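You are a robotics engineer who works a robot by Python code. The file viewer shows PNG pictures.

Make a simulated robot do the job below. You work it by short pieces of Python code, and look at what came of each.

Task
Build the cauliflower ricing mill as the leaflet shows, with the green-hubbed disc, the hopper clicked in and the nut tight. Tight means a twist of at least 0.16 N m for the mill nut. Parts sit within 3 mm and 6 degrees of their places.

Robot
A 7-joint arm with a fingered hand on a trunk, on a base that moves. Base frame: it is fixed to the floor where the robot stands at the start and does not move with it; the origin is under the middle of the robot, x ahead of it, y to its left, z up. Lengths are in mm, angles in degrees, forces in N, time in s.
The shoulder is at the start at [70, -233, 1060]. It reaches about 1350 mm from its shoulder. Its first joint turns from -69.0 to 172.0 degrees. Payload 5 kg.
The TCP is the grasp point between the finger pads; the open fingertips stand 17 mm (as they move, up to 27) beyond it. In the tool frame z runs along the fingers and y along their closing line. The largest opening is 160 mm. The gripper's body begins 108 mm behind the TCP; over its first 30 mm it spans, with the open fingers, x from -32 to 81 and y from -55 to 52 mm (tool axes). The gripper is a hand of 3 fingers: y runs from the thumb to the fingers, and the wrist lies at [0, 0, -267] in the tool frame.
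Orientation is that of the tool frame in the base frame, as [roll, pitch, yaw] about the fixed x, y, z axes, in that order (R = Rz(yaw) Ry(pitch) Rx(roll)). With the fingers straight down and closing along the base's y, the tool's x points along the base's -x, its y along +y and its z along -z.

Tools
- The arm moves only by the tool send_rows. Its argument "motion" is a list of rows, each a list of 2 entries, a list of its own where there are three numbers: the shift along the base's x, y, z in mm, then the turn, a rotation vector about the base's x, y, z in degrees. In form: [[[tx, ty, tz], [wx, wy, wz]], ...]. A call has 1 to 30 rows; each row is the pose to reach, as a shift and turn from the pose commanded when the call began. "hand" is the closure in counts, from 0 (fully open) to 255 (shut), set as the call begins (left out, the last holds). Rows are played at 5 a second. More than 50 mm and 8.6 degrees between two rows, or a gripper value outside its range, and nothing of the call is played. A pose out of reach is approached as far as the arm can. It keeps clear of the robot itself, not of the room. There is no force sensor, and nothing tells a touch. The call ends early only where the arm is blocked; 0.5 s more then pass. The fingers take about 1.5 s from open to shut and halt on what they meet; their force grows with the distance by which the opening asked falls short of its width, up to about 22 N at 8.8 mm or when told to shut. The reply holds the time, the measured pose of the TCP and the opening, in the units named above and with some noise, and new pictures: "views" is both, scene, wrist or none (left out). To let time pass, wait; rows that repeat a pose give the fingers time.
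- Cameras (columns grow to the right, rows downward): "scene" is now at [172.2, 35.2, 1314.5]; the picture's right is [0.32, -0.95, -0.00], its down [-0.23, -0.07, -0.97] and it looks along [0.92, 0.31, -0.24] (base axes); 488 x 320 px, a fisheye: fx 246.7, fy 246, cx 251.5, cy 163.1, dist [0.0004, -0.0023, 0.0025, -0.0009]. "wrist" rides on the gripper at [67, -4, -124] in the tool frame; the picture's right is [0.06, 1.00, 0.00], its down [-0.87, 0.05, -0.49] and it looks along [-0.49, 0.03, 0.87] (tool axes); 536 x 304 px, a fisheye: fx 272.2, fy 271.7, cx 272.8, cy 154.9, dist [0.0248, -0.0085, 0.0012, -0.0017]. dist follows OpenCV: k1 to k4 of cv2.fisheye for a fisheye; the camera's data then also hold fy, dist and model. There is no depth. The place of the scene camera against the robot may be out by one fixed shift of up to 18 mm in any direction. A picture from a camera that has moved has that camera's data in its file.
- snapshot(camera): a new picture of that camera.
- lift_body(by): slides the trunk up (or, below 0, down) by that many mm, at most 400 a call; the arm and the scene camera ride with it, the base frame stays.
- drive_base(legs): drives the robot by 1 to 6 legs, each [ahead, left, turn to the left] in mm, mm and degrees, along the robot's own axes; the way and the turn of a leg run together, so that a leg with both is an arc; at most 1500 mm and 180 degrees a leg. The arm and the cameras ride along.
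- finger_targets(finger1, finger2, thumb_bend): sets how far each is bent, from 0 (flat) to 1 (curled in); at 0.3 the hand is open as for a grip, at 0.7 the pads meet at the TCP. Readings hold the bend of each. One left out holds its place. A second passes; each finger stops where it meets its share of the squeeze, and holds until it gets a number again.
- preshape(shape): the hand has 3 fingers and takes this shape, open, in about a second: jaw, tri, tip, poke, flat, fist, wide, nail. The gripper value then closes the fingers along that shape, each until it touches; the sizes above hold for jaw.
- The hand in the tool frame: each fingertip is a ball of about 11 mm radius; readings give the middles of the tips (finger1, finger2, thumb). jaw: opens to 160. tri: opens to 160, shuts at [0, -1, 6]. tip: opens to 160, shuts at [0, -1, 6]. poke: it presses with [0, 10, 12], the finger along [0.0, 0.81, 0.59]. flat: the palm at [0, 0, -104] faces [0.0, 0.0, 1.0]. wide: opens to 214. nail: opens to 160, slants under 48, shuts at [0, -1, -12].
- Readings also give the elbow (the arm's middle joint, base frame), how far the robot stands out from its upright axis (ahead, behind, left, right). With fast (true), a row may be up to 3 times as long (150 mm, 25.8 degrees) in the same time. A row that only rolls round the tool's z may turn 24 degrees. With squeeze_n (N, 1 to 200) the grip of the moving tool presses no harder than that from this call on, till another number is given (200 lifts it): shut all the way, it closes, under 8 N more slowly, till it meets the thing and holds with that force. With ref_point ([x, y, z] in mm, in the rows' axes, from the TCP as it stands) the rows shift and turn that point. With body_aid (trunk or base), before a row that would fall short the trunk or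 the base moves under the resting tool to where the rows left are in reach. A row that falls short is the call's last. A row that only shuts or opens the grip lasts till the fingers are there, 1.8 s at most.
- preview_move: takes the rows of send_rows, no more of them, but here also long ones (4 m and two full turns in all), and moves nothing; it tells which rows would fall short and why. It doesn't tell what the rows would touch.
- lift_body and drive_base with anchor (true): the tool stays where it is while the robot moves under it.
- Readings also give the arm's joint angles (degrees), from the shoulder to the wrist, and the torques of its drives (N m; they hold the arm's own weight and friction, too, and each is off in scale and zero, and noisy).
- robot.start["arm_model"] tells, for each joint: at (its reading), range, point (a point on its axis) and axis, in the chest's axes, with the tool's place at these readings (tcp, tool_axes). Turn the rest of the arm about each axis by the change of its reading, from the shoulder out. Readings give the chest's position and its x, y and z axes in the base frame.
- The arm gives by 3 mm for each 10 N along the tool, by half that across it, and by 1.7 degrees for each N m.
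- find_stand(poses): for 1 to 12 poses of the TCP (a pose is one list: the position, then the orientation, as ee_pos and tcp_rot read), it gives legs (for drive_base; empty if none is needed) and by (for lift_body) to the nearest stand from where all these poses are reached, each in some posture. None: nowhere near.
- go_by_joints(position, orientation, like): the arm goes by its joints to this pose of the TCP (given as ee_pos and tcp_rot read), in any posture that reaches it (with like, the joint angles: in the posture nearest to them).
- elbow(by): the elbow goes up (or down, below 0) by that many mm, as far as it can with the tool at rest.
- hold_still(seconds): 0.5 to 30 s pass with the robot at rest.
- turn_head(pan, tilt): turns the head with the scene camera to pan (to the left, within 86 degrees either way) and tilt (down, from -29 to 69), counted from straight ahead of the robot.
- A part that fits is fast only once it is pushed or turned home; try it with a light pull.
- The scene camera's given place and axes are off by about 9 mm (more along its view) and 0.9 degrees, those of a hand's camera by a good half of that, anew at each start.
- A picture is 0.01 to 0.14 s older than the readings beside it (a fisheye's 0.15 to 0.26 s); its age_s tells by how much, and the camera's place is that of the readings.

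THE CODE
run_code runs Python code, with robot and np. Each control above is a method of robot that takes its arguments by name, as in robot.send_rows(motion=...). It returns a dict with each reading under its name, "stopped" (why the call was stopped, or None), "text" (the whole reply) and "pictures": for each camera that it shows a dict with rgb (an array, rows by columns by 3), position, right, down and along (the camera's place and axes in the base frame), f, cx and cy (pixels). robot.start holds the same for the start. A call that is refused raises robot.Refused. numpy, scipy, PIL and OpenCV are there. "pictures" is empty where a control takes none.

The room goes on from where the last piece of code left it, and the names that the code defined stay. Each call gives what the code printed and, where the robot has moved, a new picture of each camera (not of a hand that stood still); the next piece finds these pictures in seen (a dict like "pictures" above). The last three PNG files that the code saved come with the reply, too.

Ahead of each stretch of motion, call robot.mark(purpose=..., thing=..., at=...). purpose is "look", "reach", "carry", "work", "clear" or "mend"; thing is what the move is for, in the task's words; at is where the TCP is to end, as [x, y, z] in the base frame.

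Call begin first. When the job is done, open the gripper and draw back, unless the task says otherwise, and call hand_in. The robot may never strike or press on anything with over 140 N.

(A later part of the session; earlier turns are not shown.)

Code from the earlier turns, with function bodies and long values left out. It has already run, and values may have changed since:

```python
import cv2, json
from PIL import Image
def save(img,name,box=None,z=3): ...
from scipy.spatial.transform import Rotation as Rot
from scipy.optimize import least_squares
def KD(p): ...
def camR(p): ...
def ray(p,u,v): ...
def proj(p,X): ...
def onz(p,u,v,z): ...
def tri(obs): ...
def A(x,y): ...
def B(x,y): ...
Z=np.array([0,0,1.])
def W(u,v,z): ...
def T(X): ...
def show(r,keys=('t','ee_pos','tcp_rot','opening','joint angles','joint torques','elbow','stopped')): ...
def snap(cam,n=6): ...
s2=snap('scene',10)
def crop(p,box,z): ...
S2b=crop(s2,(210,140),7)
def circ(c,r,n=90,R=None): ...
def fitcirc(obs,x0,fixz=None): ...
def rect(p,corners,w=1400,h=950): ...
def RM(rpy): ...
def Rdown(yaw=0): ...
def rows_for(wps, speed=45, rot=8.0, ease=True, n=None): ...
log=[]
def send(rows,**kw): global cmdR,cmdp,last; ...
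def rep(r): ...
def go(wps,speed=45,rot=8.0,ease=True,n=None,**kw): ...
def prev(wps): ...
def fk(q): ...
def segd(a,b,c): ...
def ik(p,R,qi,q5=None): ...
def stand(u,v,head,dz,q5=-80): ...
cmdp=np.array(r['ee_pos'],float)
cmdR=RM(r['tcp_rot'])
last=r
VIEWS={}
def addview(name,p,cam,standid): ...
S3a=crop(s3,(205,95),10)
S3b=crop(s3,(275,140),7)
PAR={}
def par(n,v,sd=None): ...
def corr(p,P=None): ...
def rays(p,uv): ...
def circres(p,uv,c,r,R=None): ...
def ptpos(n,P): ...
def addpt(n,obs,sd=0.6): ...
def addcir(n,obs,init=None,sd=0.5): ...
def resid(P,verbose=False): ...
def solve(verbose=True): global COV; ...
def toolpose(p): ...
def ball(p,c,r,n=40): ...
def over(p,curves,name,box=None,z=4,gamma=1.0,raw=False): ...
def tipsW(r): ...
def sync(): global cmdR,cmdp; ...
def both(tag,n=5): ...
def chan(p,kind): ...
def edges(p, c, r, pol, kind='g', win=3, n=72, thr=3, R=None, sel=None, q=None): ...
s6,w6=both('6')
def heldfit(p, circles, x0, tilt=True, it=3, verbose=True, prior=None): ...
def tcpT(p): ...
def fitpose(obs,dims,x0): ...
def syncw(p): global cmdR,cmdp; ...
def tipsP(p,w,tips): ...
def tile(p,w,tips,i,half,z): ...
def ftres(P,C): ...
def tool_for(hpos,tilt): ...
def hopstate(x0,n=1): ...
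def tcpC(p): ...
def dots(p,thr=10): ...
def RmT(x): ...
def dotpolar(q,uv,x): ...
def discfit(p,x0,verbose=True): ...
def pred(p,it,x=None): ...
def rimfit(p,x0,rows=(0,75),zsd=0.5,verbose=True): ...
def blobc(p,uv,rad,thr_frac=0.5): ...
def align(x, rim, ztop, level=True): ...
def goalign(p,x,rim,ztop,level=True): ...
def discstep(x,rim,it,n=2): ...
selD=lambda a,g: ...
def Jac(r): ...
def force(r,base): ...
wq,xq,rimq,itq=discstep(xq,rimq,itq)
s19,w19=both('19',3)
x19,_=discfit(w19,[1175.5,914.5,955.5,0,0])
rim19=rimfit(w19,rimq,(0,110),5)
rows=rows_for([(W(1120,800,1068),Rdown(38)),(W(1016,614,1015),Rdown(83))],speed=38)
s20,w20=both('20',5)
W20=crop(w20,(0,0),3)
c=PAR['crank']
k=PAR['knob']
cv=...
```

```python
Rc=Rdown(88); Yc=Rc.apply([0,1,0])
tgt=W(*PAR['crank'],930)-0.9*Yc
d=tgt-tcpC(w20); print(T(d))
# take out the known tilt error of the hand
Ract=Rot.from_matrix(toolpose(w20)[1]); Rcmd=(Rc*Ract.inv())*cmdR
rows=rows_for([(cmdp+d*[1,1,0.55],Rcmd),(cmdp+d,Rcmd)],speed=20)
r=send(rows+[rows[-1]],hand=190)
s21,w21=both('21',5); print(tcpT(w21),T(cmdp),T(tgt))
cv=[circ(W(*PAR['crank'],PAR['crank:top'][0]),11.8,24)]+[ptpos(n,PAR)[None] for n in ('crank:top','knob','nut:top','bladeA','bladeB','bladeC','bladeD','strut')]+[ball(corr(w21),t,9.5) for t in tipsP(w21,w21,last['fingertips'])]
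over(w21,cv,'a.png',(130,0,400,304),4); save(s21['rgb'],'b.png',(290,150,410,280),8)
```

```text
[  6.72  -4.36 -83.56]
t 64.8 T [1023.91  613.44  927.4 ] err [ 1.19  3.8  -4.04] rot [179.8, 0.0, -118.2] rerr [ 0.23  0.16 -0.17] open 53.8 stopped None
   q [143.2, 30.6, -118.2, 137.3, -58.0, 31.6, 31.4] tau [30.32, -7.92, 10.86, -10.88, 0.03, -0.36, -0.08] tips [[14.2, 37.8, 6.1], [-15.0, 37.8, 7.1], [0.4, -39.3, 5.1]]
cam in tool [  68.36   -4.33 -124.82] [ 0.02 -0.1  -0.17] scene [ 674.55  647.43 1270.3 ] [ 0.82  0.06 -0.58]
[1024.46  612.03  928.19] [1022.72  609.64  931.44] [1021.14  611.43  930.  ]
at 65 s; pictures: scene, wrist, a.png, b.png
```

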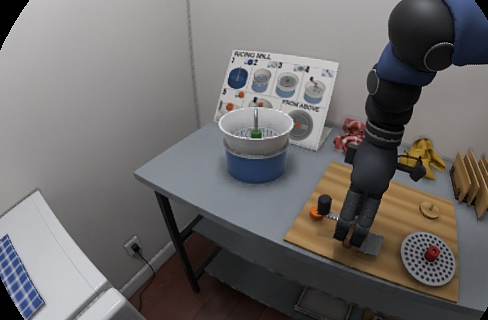

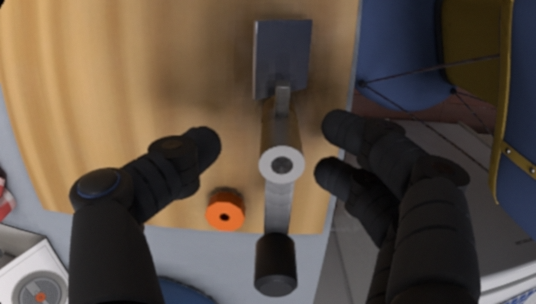

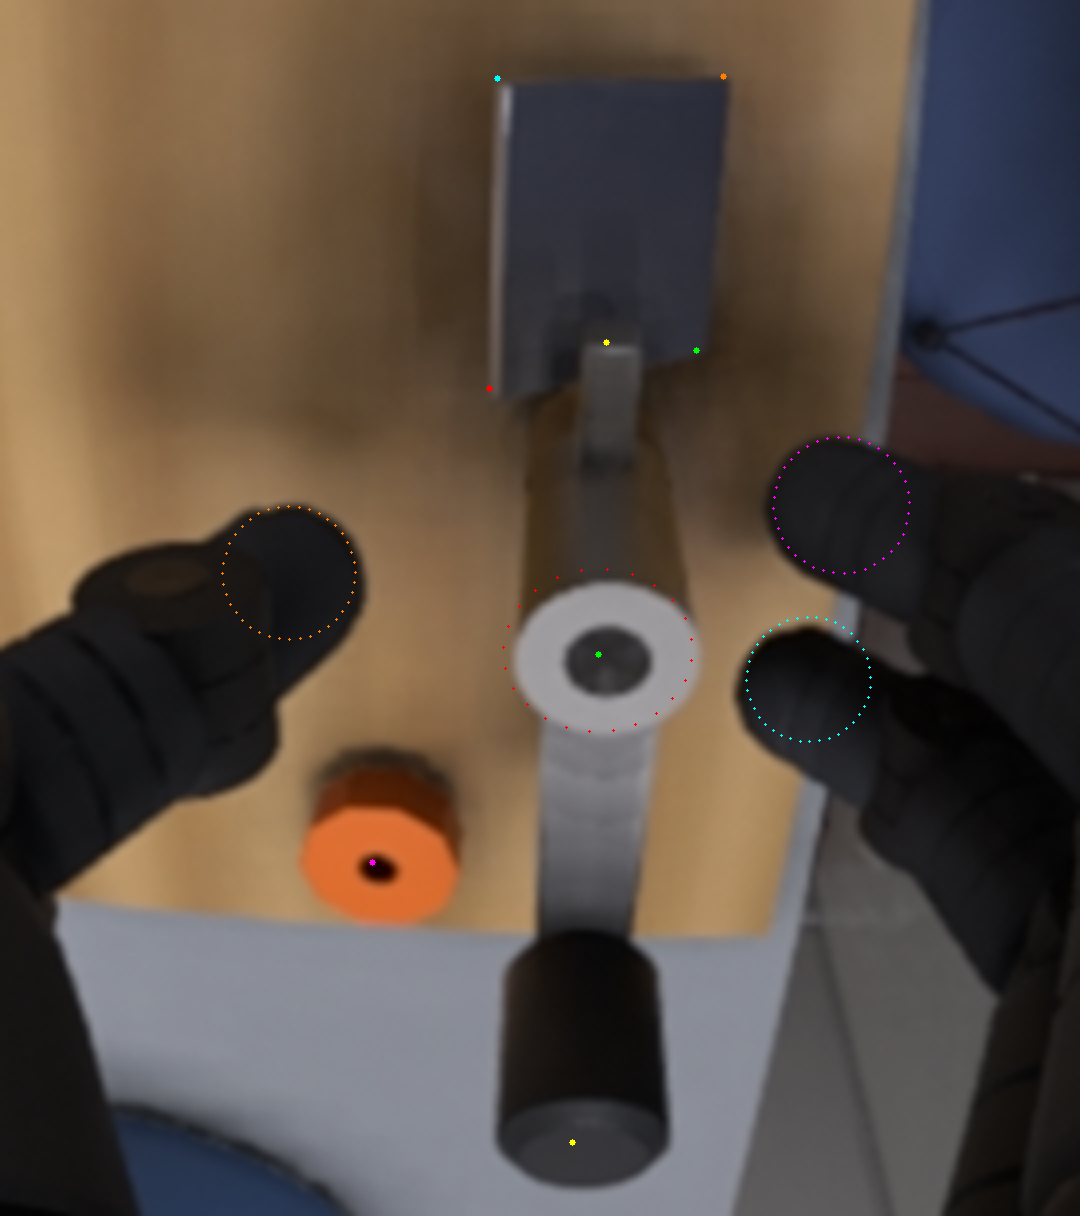

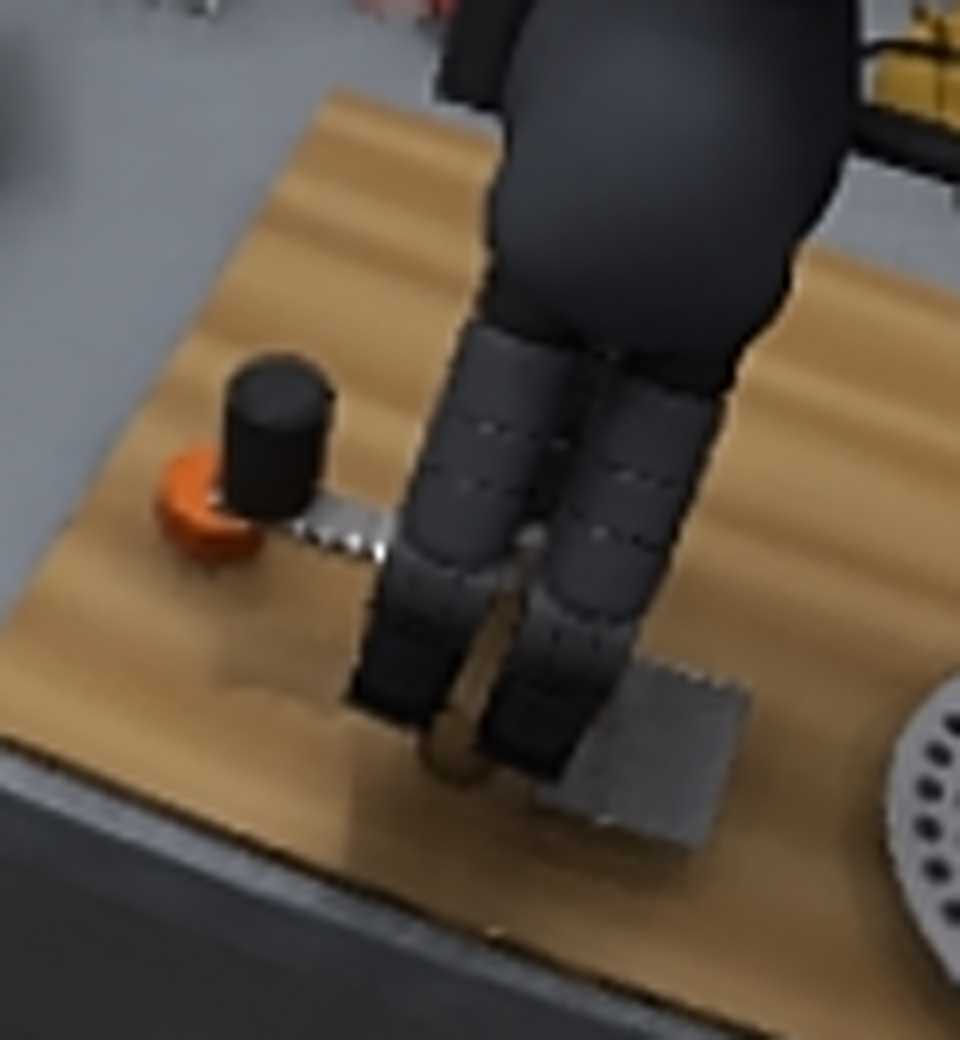

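```python
W21=crop(w21,(130,0),4)
addpt('crank:top',[W21(608,661)],0.3); addpt('knob',[W21(582,1150)],0.6); addpt('nut:top',[W21(378,868)],0.4); addpt('boardFL',[W21(770,934)],0.8)
addpt('bladeA',[W21(502,84)],0.5); addpt('bladeB',[W21(729,77)],0.5); addpt('bladeC',[W21(493,398)],0.5); addpt('bladeD',[W21(707,356)],0.7); addpt('strut',[W21(611,346)],0.5)
addcir('crank:tr',[W21(*q) for q in [(515,660),(545,604),(608,581),(672,603),(701,659),(675,714),(608,735),(542,714)]])
addcir('crank:bore',[W21(*q) for q in [(565,661),(578,636),(608,625),(638,636),(652,661),(638,687),(608,697),(578,687)]],[942,5.4])
solve(False)
for n in ['crank','crank:top','crank:tr','crank:bore','knob','nut','nut:top','bladeA','bladeB','bladeC','bladeD','strut','bowl','bowl:tip','v_w21']: print(n,PAR[n],COV[n])
tgt=W(*PAR['crank'],PAR['crank:top'][0]-13)-0.9*Yc
d=tgt-tcpC(w21); print(T(d))
r=go([(cmdp+d,None)],speed=6)
r=send([[[0,0,0],[0,0,0]]],hand=255)
s22,w22=both('22',4); del VIEWS['w22']; print(tcpT(w22),T(cmdp),T(tgt)); print(force(last,log[-3]['joint torques']))
cv=[circ(W(*PAR['crank'],PAR['crank:top'][0]),11.8,24)]+[ptpos(n,PAR)[None] for n in ('crank:top','knob','nut:top','bladeA','bladeB','bladeC','bladeD','strut')]
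over(w22,cv,'a.png',(130,0,400,304),4)
```

```text
cost 230.03136378895678
mw [ 1.45  0.17 -7.68  0.24 -0.26  0.56] sd [0.61 0.81 1.24 0.07 0.06 0.07]
ms [14.97  0.83 -6.66  0.26 -0.42  0.08] sd [1.52 1.72 1.38 0.12 0.13 0.1 ]
st0 [0.5  1.36 0.04] sd [1.82 3.14 0.15]
st1 [-0.12  2.94 -0.16] sd [0.9  1.14 0.09]
crank [1019.43  611.17] [0.63 0.59]
crank:top [943.16] [1.54]
crank:tr [943.58  11.51] [1.57 0.12]
crank:bore [943.4   5.3] [1.55 0.11]
knob [1021.75  679.84  968.17] [0.69 0.89 1.54]
nut [1063.45  695.41] [0.67 1.05]
nut:top [889.36] [1.78]
bladeA [1033.7   543.64  910.86] [0.7  0.61 2.2 ]
bladeB [1000.52  542.32  884.83] [0.68 0.65 2.12]
bladeC [1035.44  588.69  906.65] [0.71 0.73 2.25]
bladeD [1001.66  588.42  882.66] [0.75 0.86 2.5 ]
strut [1018.77  579.65  911.22] [0.67 0.68 2.19]
bowl [1175.83  911.8 ] [0.67 0.67]
bowl:tip [1040.44] [1.4]
v_w21 [ 0.29 -0.49 -0.24 -0.02 -0.   -0.03] [0.35 0.45 0.38 0.06 0.06 0.06]
[-4.61 -0.58  2.21]
t 65.5 T [1018.84  611.07  930.1 ] err [ 0.73  2.01 -3.55] rot [179.9, 0.0, -118.2] rerr [ 0.23  0.06 -0.17] open 53.8 stopped None
   q [143.5, 30.8, -117.7, 137.8, -58.0, 31.9, 31.9] tau [29.18, -8.58, 10.89, -11.19, -0.01, -0.26, -0.1] tips [[14.2, 37.8, 6.1], [-15.0, 37.8, 7.1], [0.4, -39.3, 5.1]]
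t 67.6 T [1019.06  611.07  929.9 ] err [ 0.95  2.01 -3.75] rot [179.8, 0.0, -118.2] rerr [ 0.23  0.16 -0.17] open 12.3 stopped None
   q [143.5, 30.7, -117.7, 137.7, -58.0, 31.9, 31.9] tau [30.17, -8.81, 11.12, -11.54, 0.14, -0.29, -0.07] tips [[15.2, 14.8, 5.4], [-15.0, 15.5, 7.3], [0.5, -20.6, 5.1]]
cam in tool [  66.95   -5.05 -124.82] [ 0.01 -0.18 -0.09] scene [ 674.55  647.43 1270.3 ] [ 0.82  0.06 -0.58]
[1020.57  611.06  930.7 ] [1018.11  609.06  933.65] [1020.33  611.14  930.16]
[ 0.33 -0.33 -1.19  0.01]
at 68 s; pictures: scene, wrist, a.png
```

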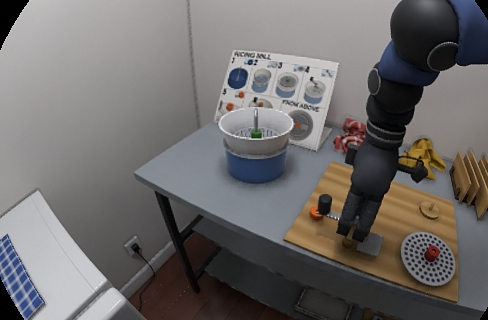

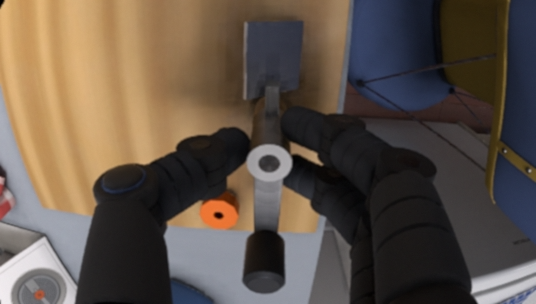

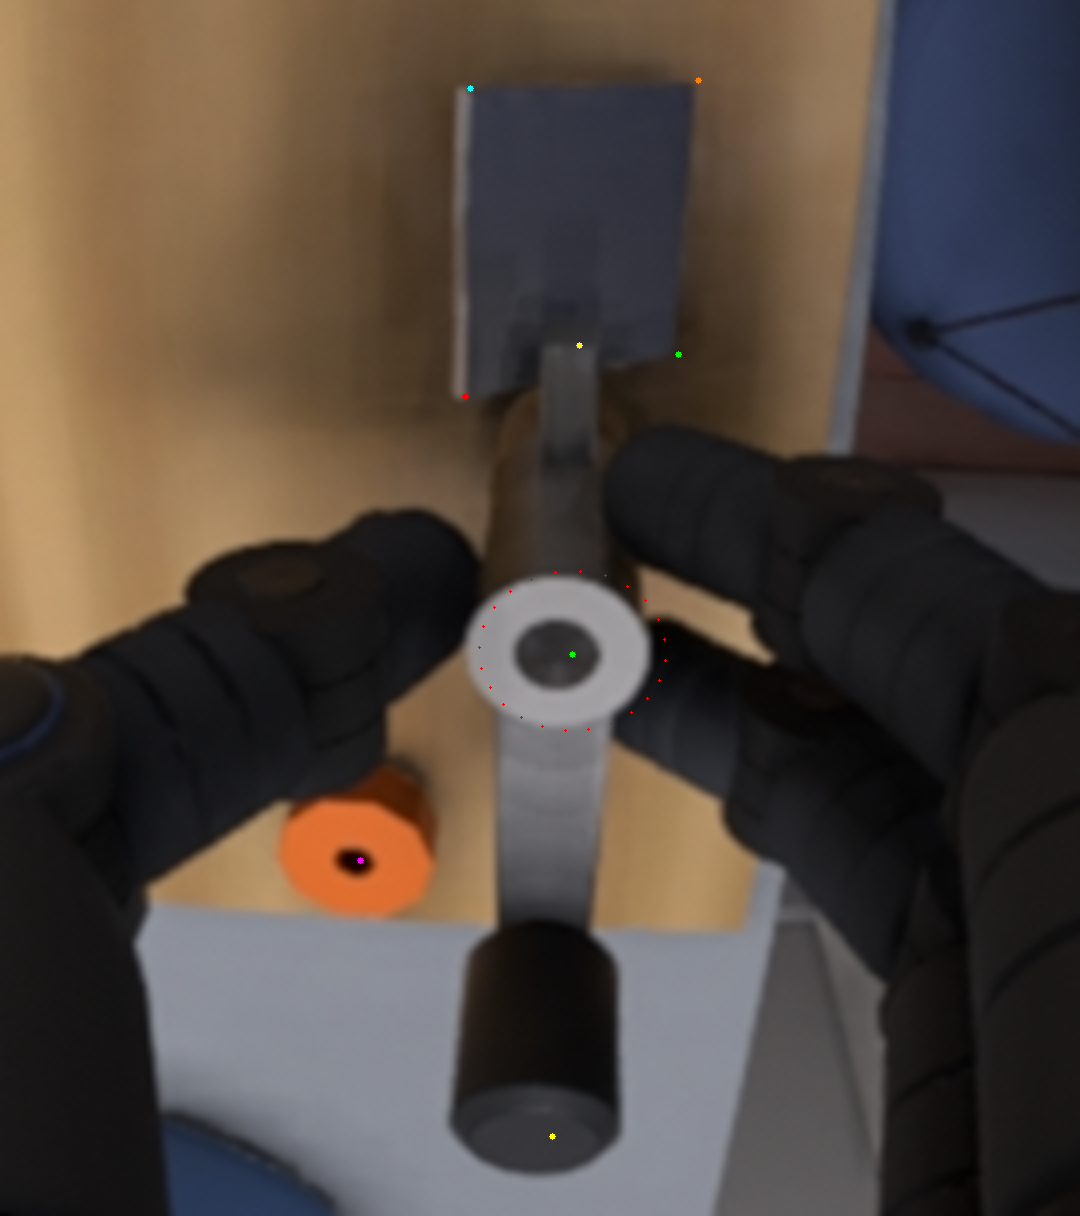

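```python
robot.mark(purpose='carry',thing='crank',at=list(map(float,W(1176,912,1008))))
r=send([[[0,0,z],[0,0,0]] for z in (4,11,21,33,46,58)])
s23,w23=both('23',3); del VIEWS['w23']; print(tcpT(w23),T(cmdp)); print(force(last,log[-2]['joint torques']))
Image.fromarray(np.hstack([cv2.resize(p['rgb'][0:304,190:350],None,fx=4,fy=4,interpolation=cv2.INTER_CUBIC) for p in (w22,w23)])).save('a.png'); save(s23['rgb'],'b.png',(290,150,410,280),8)
```

```text
t 69.3 T [1016.89  613.24  989.6 ] err [-1.22  4.18 -2.05] rot [179.8, -0.1, -118.2] rerr [ 0.13  0.16 -0.17] open 10.8 stopped None
   q [148.5, 31.5, -116.2, 135.1, -59.6, 39.3, 29.8] tau [27.83, -8.99, 10.41, -13.44, -0.05, -0.24, -0.14] tips [[15.5, 14.6, 6.1], [-14.3, 12.8, 5.9], [-0.8, -17.6, 5.1]]
cam in tool [  68.     -5.84 -124.2 ] [ 0.03 -0.29 -0.2 ] scene [ 674.15  647.57 1270.4 ] [ 0.82  0.06 -0.58]
[1019.42  612.13  989.77] [1018.11  609.06  991.65]
[-0.54  0.49 -2.44 -0.06]
at 69 s; pictures: scene, wrist, a.png, b.png
```

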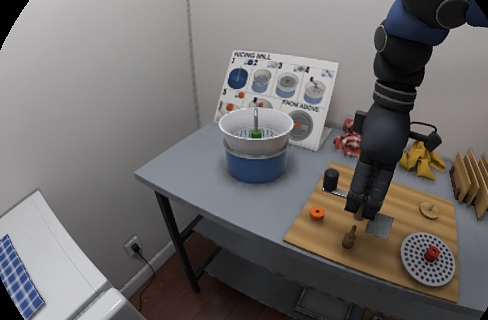

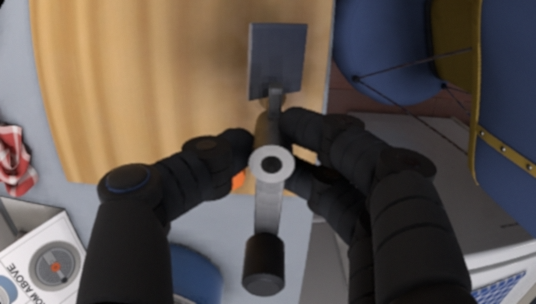

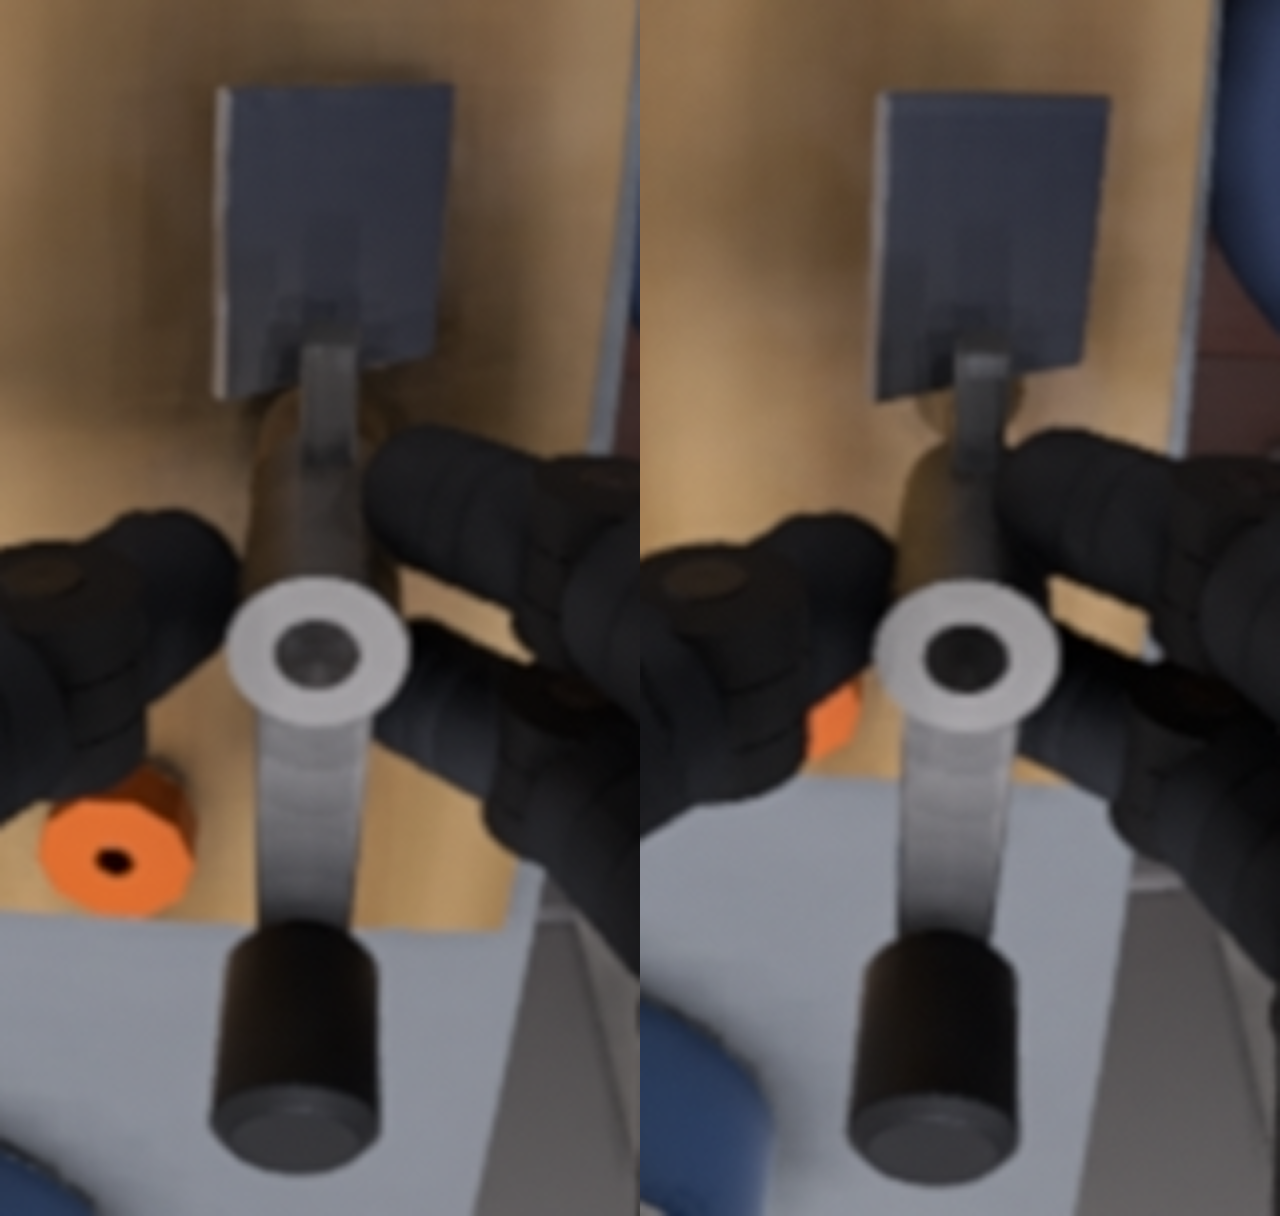

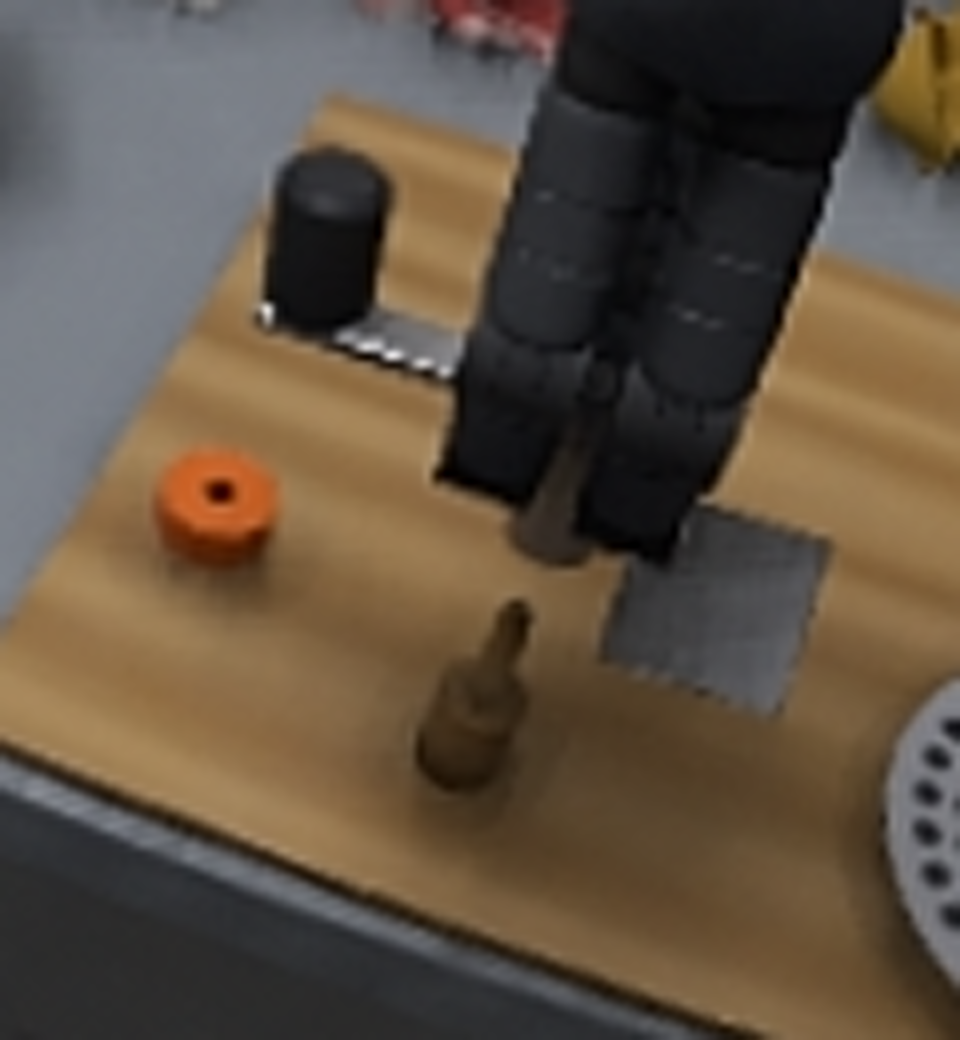

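```python
b=PAR['bowl']
rows=rows_for([(W(1050,680,1060),None),(W(1130,830,1090),None),(W(b[0]+1,b[1]-2,1087),None)],speed=36)
print(robot.preview_move(motion=rows)['text'])
r=send(rows+[rows[-1]])
s24,w24=both('24',5); del VIEWS['w24']; print(tcpT(w24),T(cmdp))
over(w24,[circ(W(*b,1005),96.3),circ(W(*b,1005),92),ptpos('bowl:tip',PAR)[None]],'a.png',None,3); save(s24['rgb'],'b.png',(205,50,315,170),9)
save(w24['rgb'],'c.png',(210,0,330,304),5)
```

```text
every row is in reach
fingertips at the last pose, as now bent (base frame): [[1437.0, 298.0, 1079.0], [1452.0, 324.0, 1079.0], [1472.0, 296.0, 1080.0]]
t 72.3 T [1176.64  911.89 1084.9 ] err [-0.2   2.09 -2.1 ] rot [179.8, -0.1, -118.2] rerr [ 0.13  0.16 -0.17] open 10.9 stopped None
   q [142.9, -0.1, -121.5, 86.9, -62.1, 54.4, 12.7] tau [40.51, 13.03, 9.75, -15.77, 0.04, -0.34, -0.05] tips [[15.5, 14.6, 6.1], [-14.3, 12.8, 5.9], [-0.1, -17.7, 4.4]]
cam in tool [  66.89   -5.36 -124.4 ] [-0.02 -0.13 -0.09] scene [ 675.03  650.33 1270.1 ] [ 0.81  0.06 -0.58]
[1178.33  912.   1085.32] [1176.84  909.8  1087.  ]
at 72 s; pictures: scene, wrist, a.png, b.png, c.png
```

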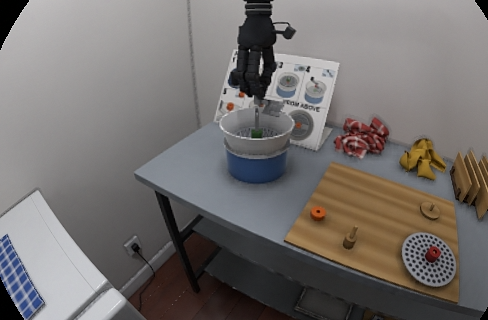

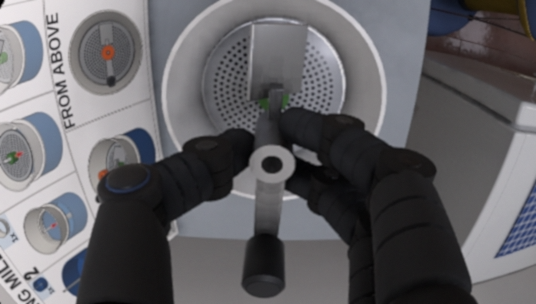

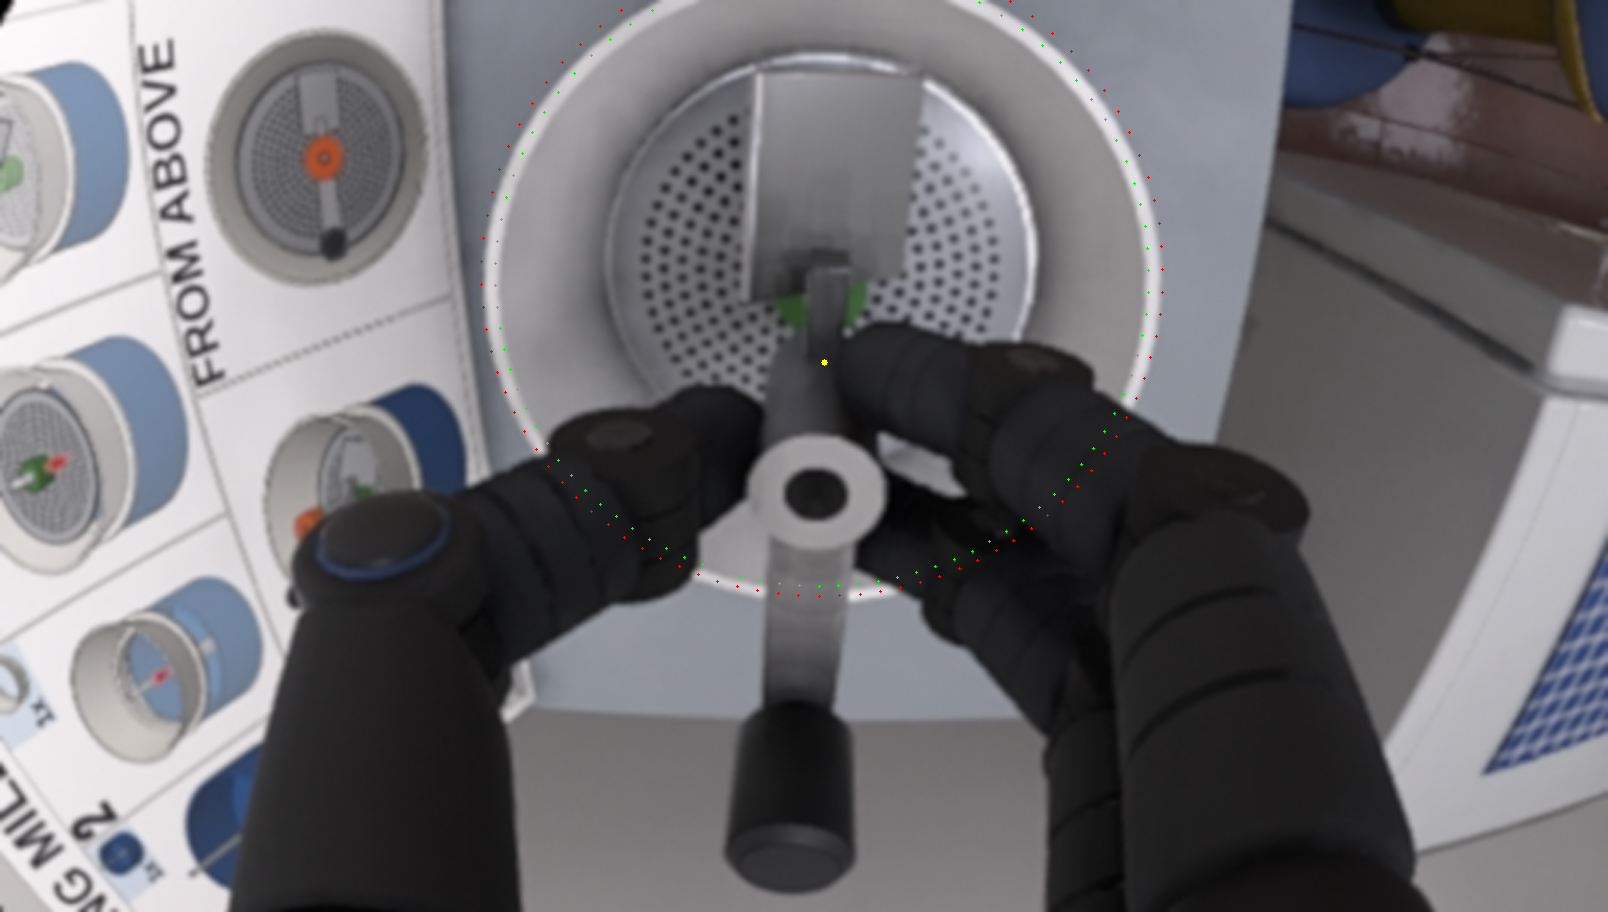

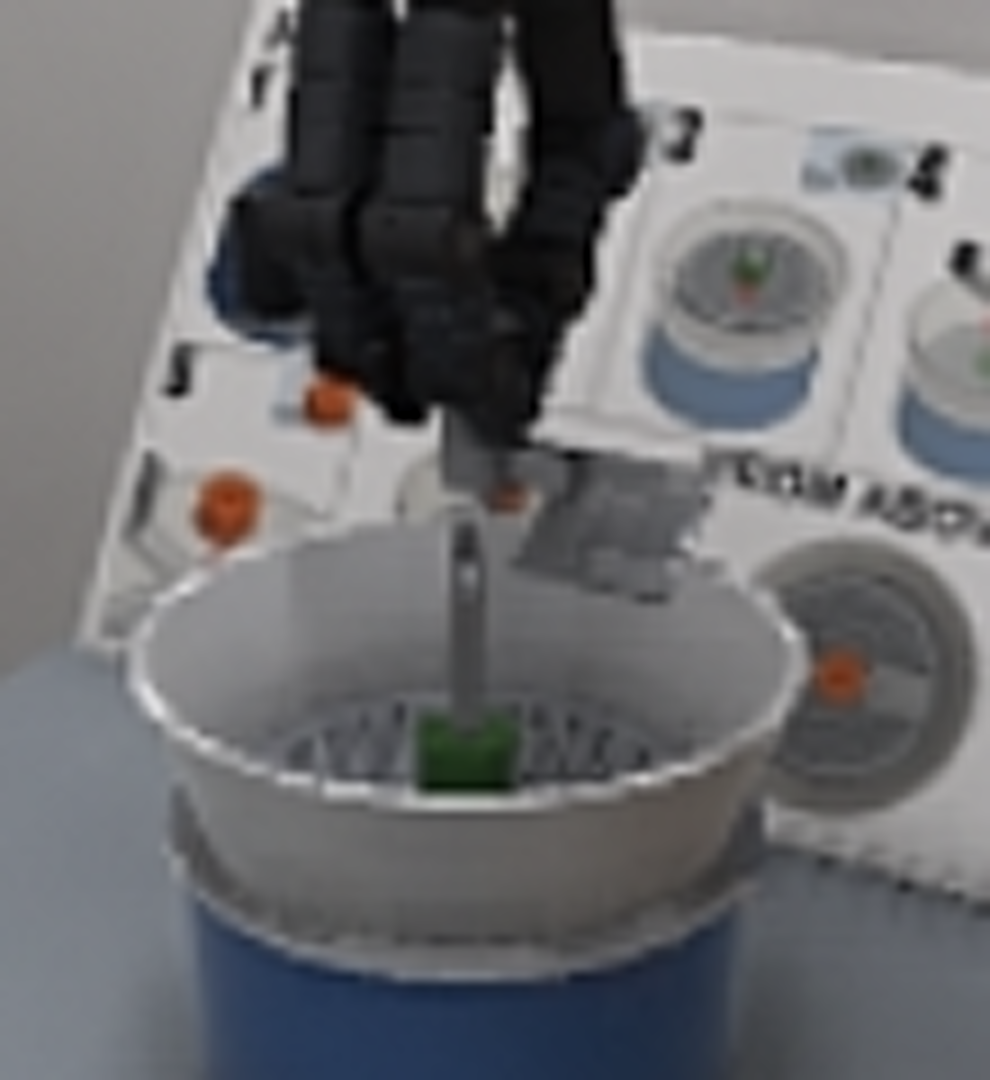

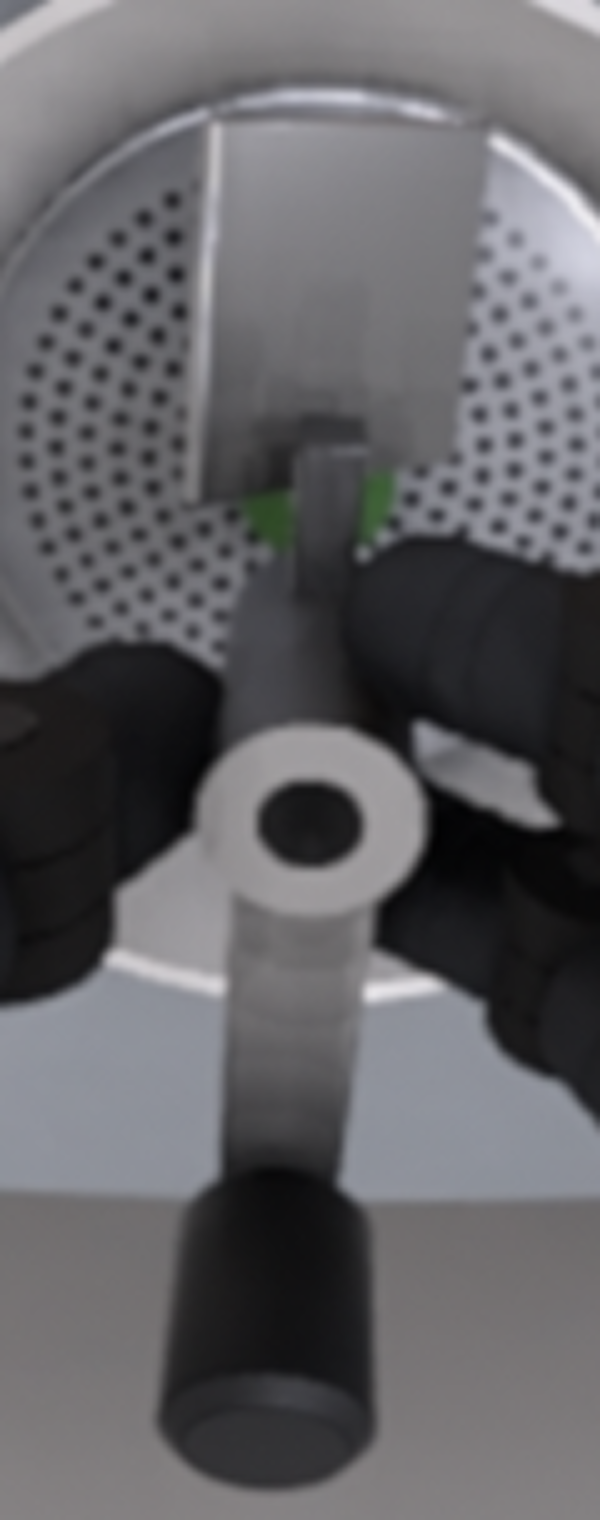

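```python
CO=W(*PAR['crank'],PAR['crank:top'][0])
REF={'crank:top':(608,661),'knob':(582,1150),'bladeA':(502,84),'bladeB':(729,77),'bladeC':(493,398),'bladeD':(707,356),'strut':(611,346)}
CM={}
for n,q in REF.items():
    X=ptpos(n,PAR); cq=corr(w21); d=ray(cq,*W21(*q)[1:]); CM[n]=cq['position']+d*((X-cq['position'])@d)-CO
def crankfit(p,pts,x0):
    q=corr(p)
    Rm=lambda x:Rot.from_rotvec(W(*x[3:]),degrees=True).as_matrix()
    def f(x): return np.concatenate([(proj(q,W(*x[:3])+Rm(x)@CM[n])[0]-uv[1:])/sd for n,(uv,sd) in pts.items()])
    s=least_squares(f,x0); sd=np.sqrt(np.diag(np.linalg.inv(s.jac.T@s.jac)))
    print('crank',s.x,'sd',sd,'res',s.fun.round(1)); x=s.x; bot=T(W(*x[:3])+Rm(x)@[0,0,-45.5]); print('bottom',bot); return x,bot,Rm(x)
C24=crop(w24,(210,0),5)
pts={'crank:top':(C24(310,823),.25),'knob':(C24(267,1440),.5),'bladeA':(C24(210,123),.6),'bladeB':(C24(492,127),.6),'bladeC':(C24(192,500),.6),'bladeD':(C24(455,461),.7),'strut':(C24(333,447),.5)}
xc,bot,Rcm=crankfit(w24,pts,[1178,912,1098,0,0,0])
C23=crop(w23,(190,0),4)
pts={'crank:top':(C23(326,659),.25),'knob':(C23(295,1146),.5),'bladeA':(C23(241,94),.5),'bladeB':(C23(472,97),.5),'bladeC':(C23(232,402),.5),'bladeD':(C23(443,363),.5),'strut':(C23(343,355),.5)}
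x23,bot23,R23=crankfit(w23,pts,[1019,612,1003,0,0,0])
for p,x,bb in ((w23,x23,bot23),(w24,xc,bot)):
    a,Rt=toolpose(p); print('in tool',Rt.T@(W(*x[:3])-a),Rt.T@(W(*bb)-a))
HC=[(0,96.0,-1,'g',6,None),(0,91.5,1,'g',5,None)]
rim24=rimfit(w24,[1176,912,1005],(0,110),5)
xd,_=discfit(w24,[*rim24[:2],956,0,0])
print('bottom - rim',bot-rim24)
over(w24,[circ(W(*rim24),96),circ(W(*xc[:3]),11.5,24,Rcm),circ(W(*bot),11.5,24,Rcm)]+[(W(*xc[:3])+Rcm@v)[None] for v in CM.values()],'a.png',(150,0,400,304),4)
over(s24,[circ(W(*bot),11.5,16,Rcm),ptpos('bowl:tip',PAR)[None]],'b.png',(240,85,290,125),20)
```

```text
crank [1177.65  912.55 1098.26    2.15    1.24   -1.61] sd [0.11 0.23 0.35 0.28 0.41 0.29] res [ 0.7 -0.  -0.8 -0.6 -0.4 -0.2 -0.2 -0.7 -0.9  1.7  0.9  1.6 -0.1 -1.1]
bottom [1176.69  914.27 1052.8 ]
crank [1018.94  612.95 1002.44    1.      1.16   -1.2 ] sd [0.11 0.22 0.33 0.26 0.34 0.24] res [ 0.7  0.  -0.8 -0.5  0.3  0.9 -0.9 -1.8 -1.5  0.   1.1  2.3  0.2 -0.9]
bottom [1018.02  613.75  956.96]
in tool [ -0.78   0.48 -12.68] [-1.63  1.54 32.8 ]
in tool [ -0.51   0.71 -12.94] [-2.24  1.71 32.52]
rim [1175.79  914.69 1004.73] [62, 67] rms 0.18
disc [1176.34  914.56  956.     -0.78   -0.51] n 91 rms 0.11 in tool [ -2.63   1.99 129.32] normal in tool [-0.69  0.58]
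bottom - rim [ 0.9  -0.43 48.07]
at 72 s; pictures: a.png, b.png
```

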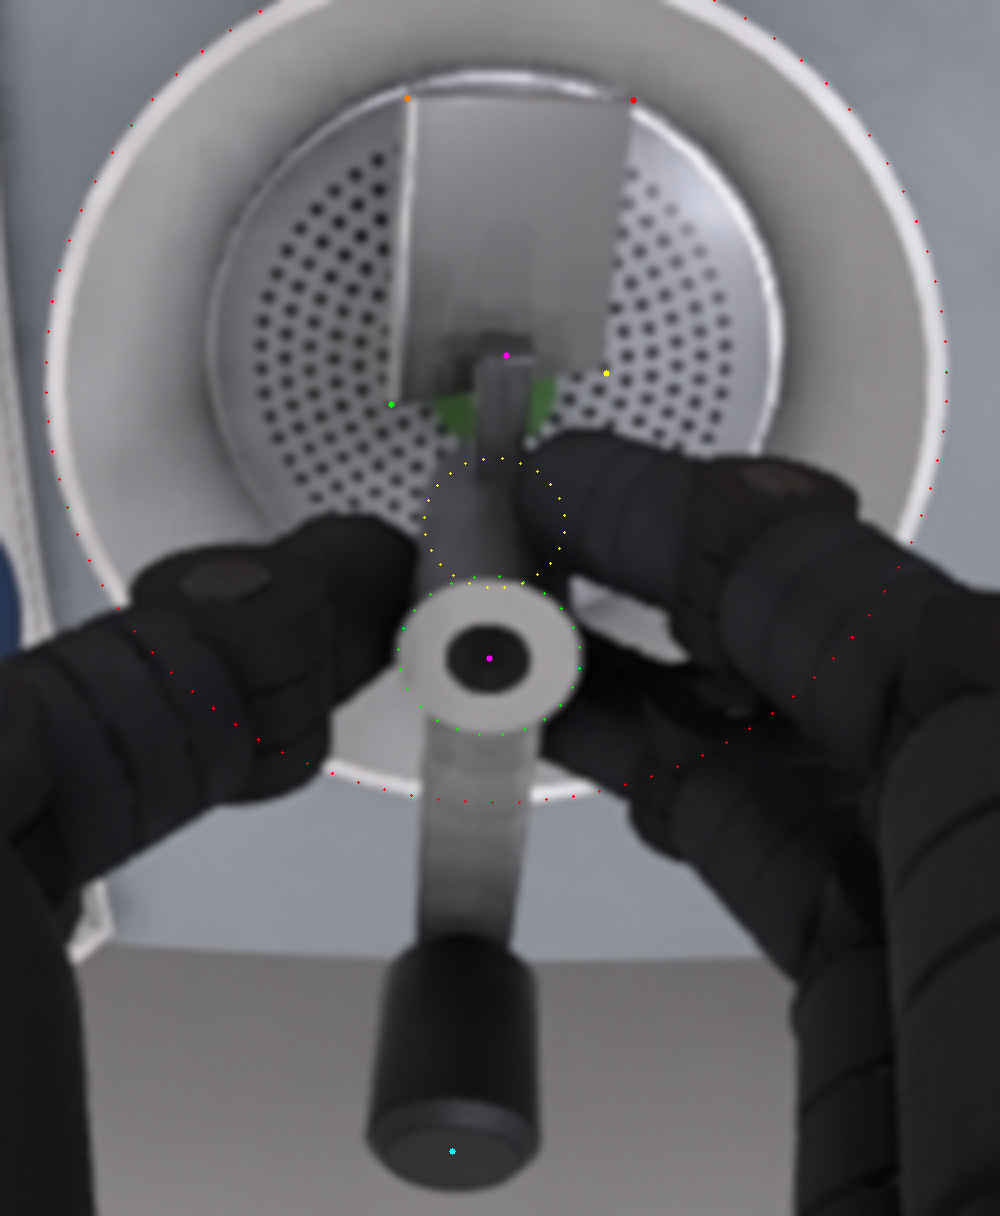

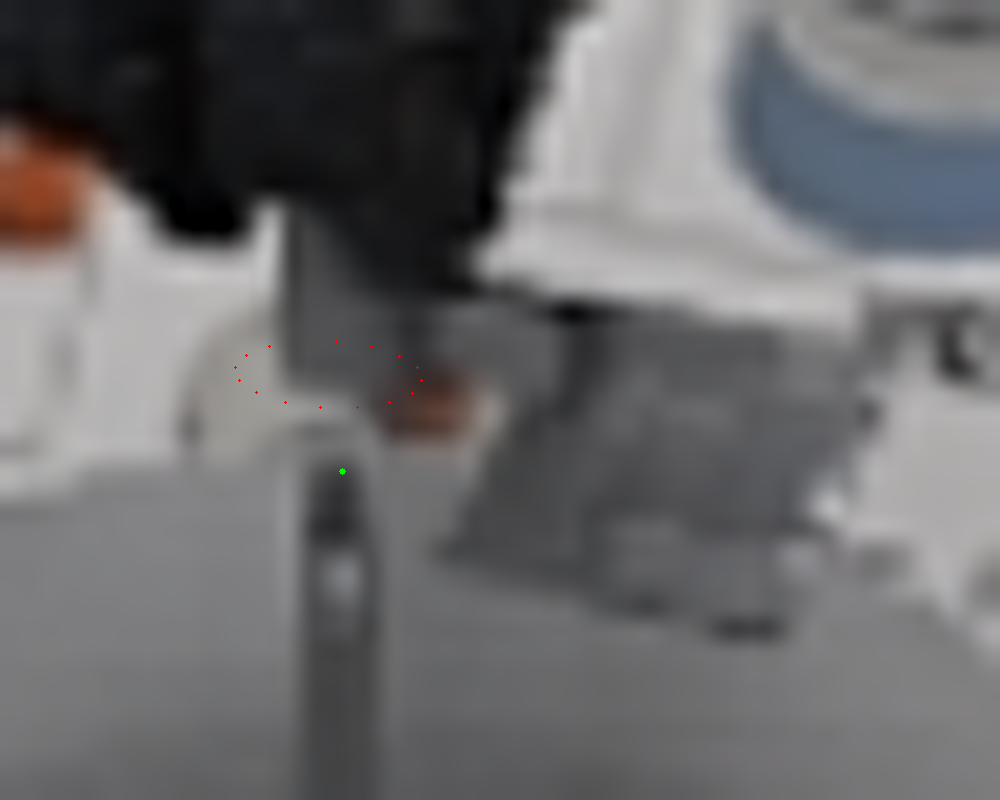

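```python
def holdsnap(tag,n=4):
    s,w=both(tag,n); del VIEWS['w'+tag]; return s,w
P,R=goalign(w24,np.r_[bot,xc[3]-0.1,xc[4]],rim24,38.5)
rows=rows_for([(P+Z*4,R),(P,R)],speed=5,rot=1.2)
r=send(rows+[rows[-1]])
s25,w25=holdsnap('25'); print(tcpT(w25),T(cmdp))
rim25=rimfit(w25,rim24,(0,110),5)
save(w25['rgb'],'c.png',(210,0,330,304),5); save(s25['rgb'],'b.png',(240,85,290,125),20)
```

```text
shift [-1.4   1.69 -9.48]
t 73.3 T [1175.62  912.84 1074.8 ] err [ 0.18  1.36 -2.72] rot [-178.8, -2.2, -118.3] rerr [ 0.03  0.08 -0.25] open 11.0 stopped None
   q [143.1, -1.7, -122.2, 87.2, -62.9, 53.7, 12.6] tau [40.96, 14.18, 9.22, -15.99, -0.06, -0.37, -0.07] tips [[15.5, 14.6, 6.1], [-14.3, 12.8, 5.9], [-0.1, -17.7, 4.4]]
cam in tool [  67.91   -4.32 -125.52] [-0.06 -0.06 -0.15] scene [ 675.17  650.51 1270.1 ] [ 0.81  0.06 -0.58]
[1176.02  912.11 1076.43] [1175.44  911.48 1077.52]
rim [1175.49  913.65 1004.83] [62, 67] rms 0.19
at 73 s; pictures: scene, wrist, c.png, b.png
```

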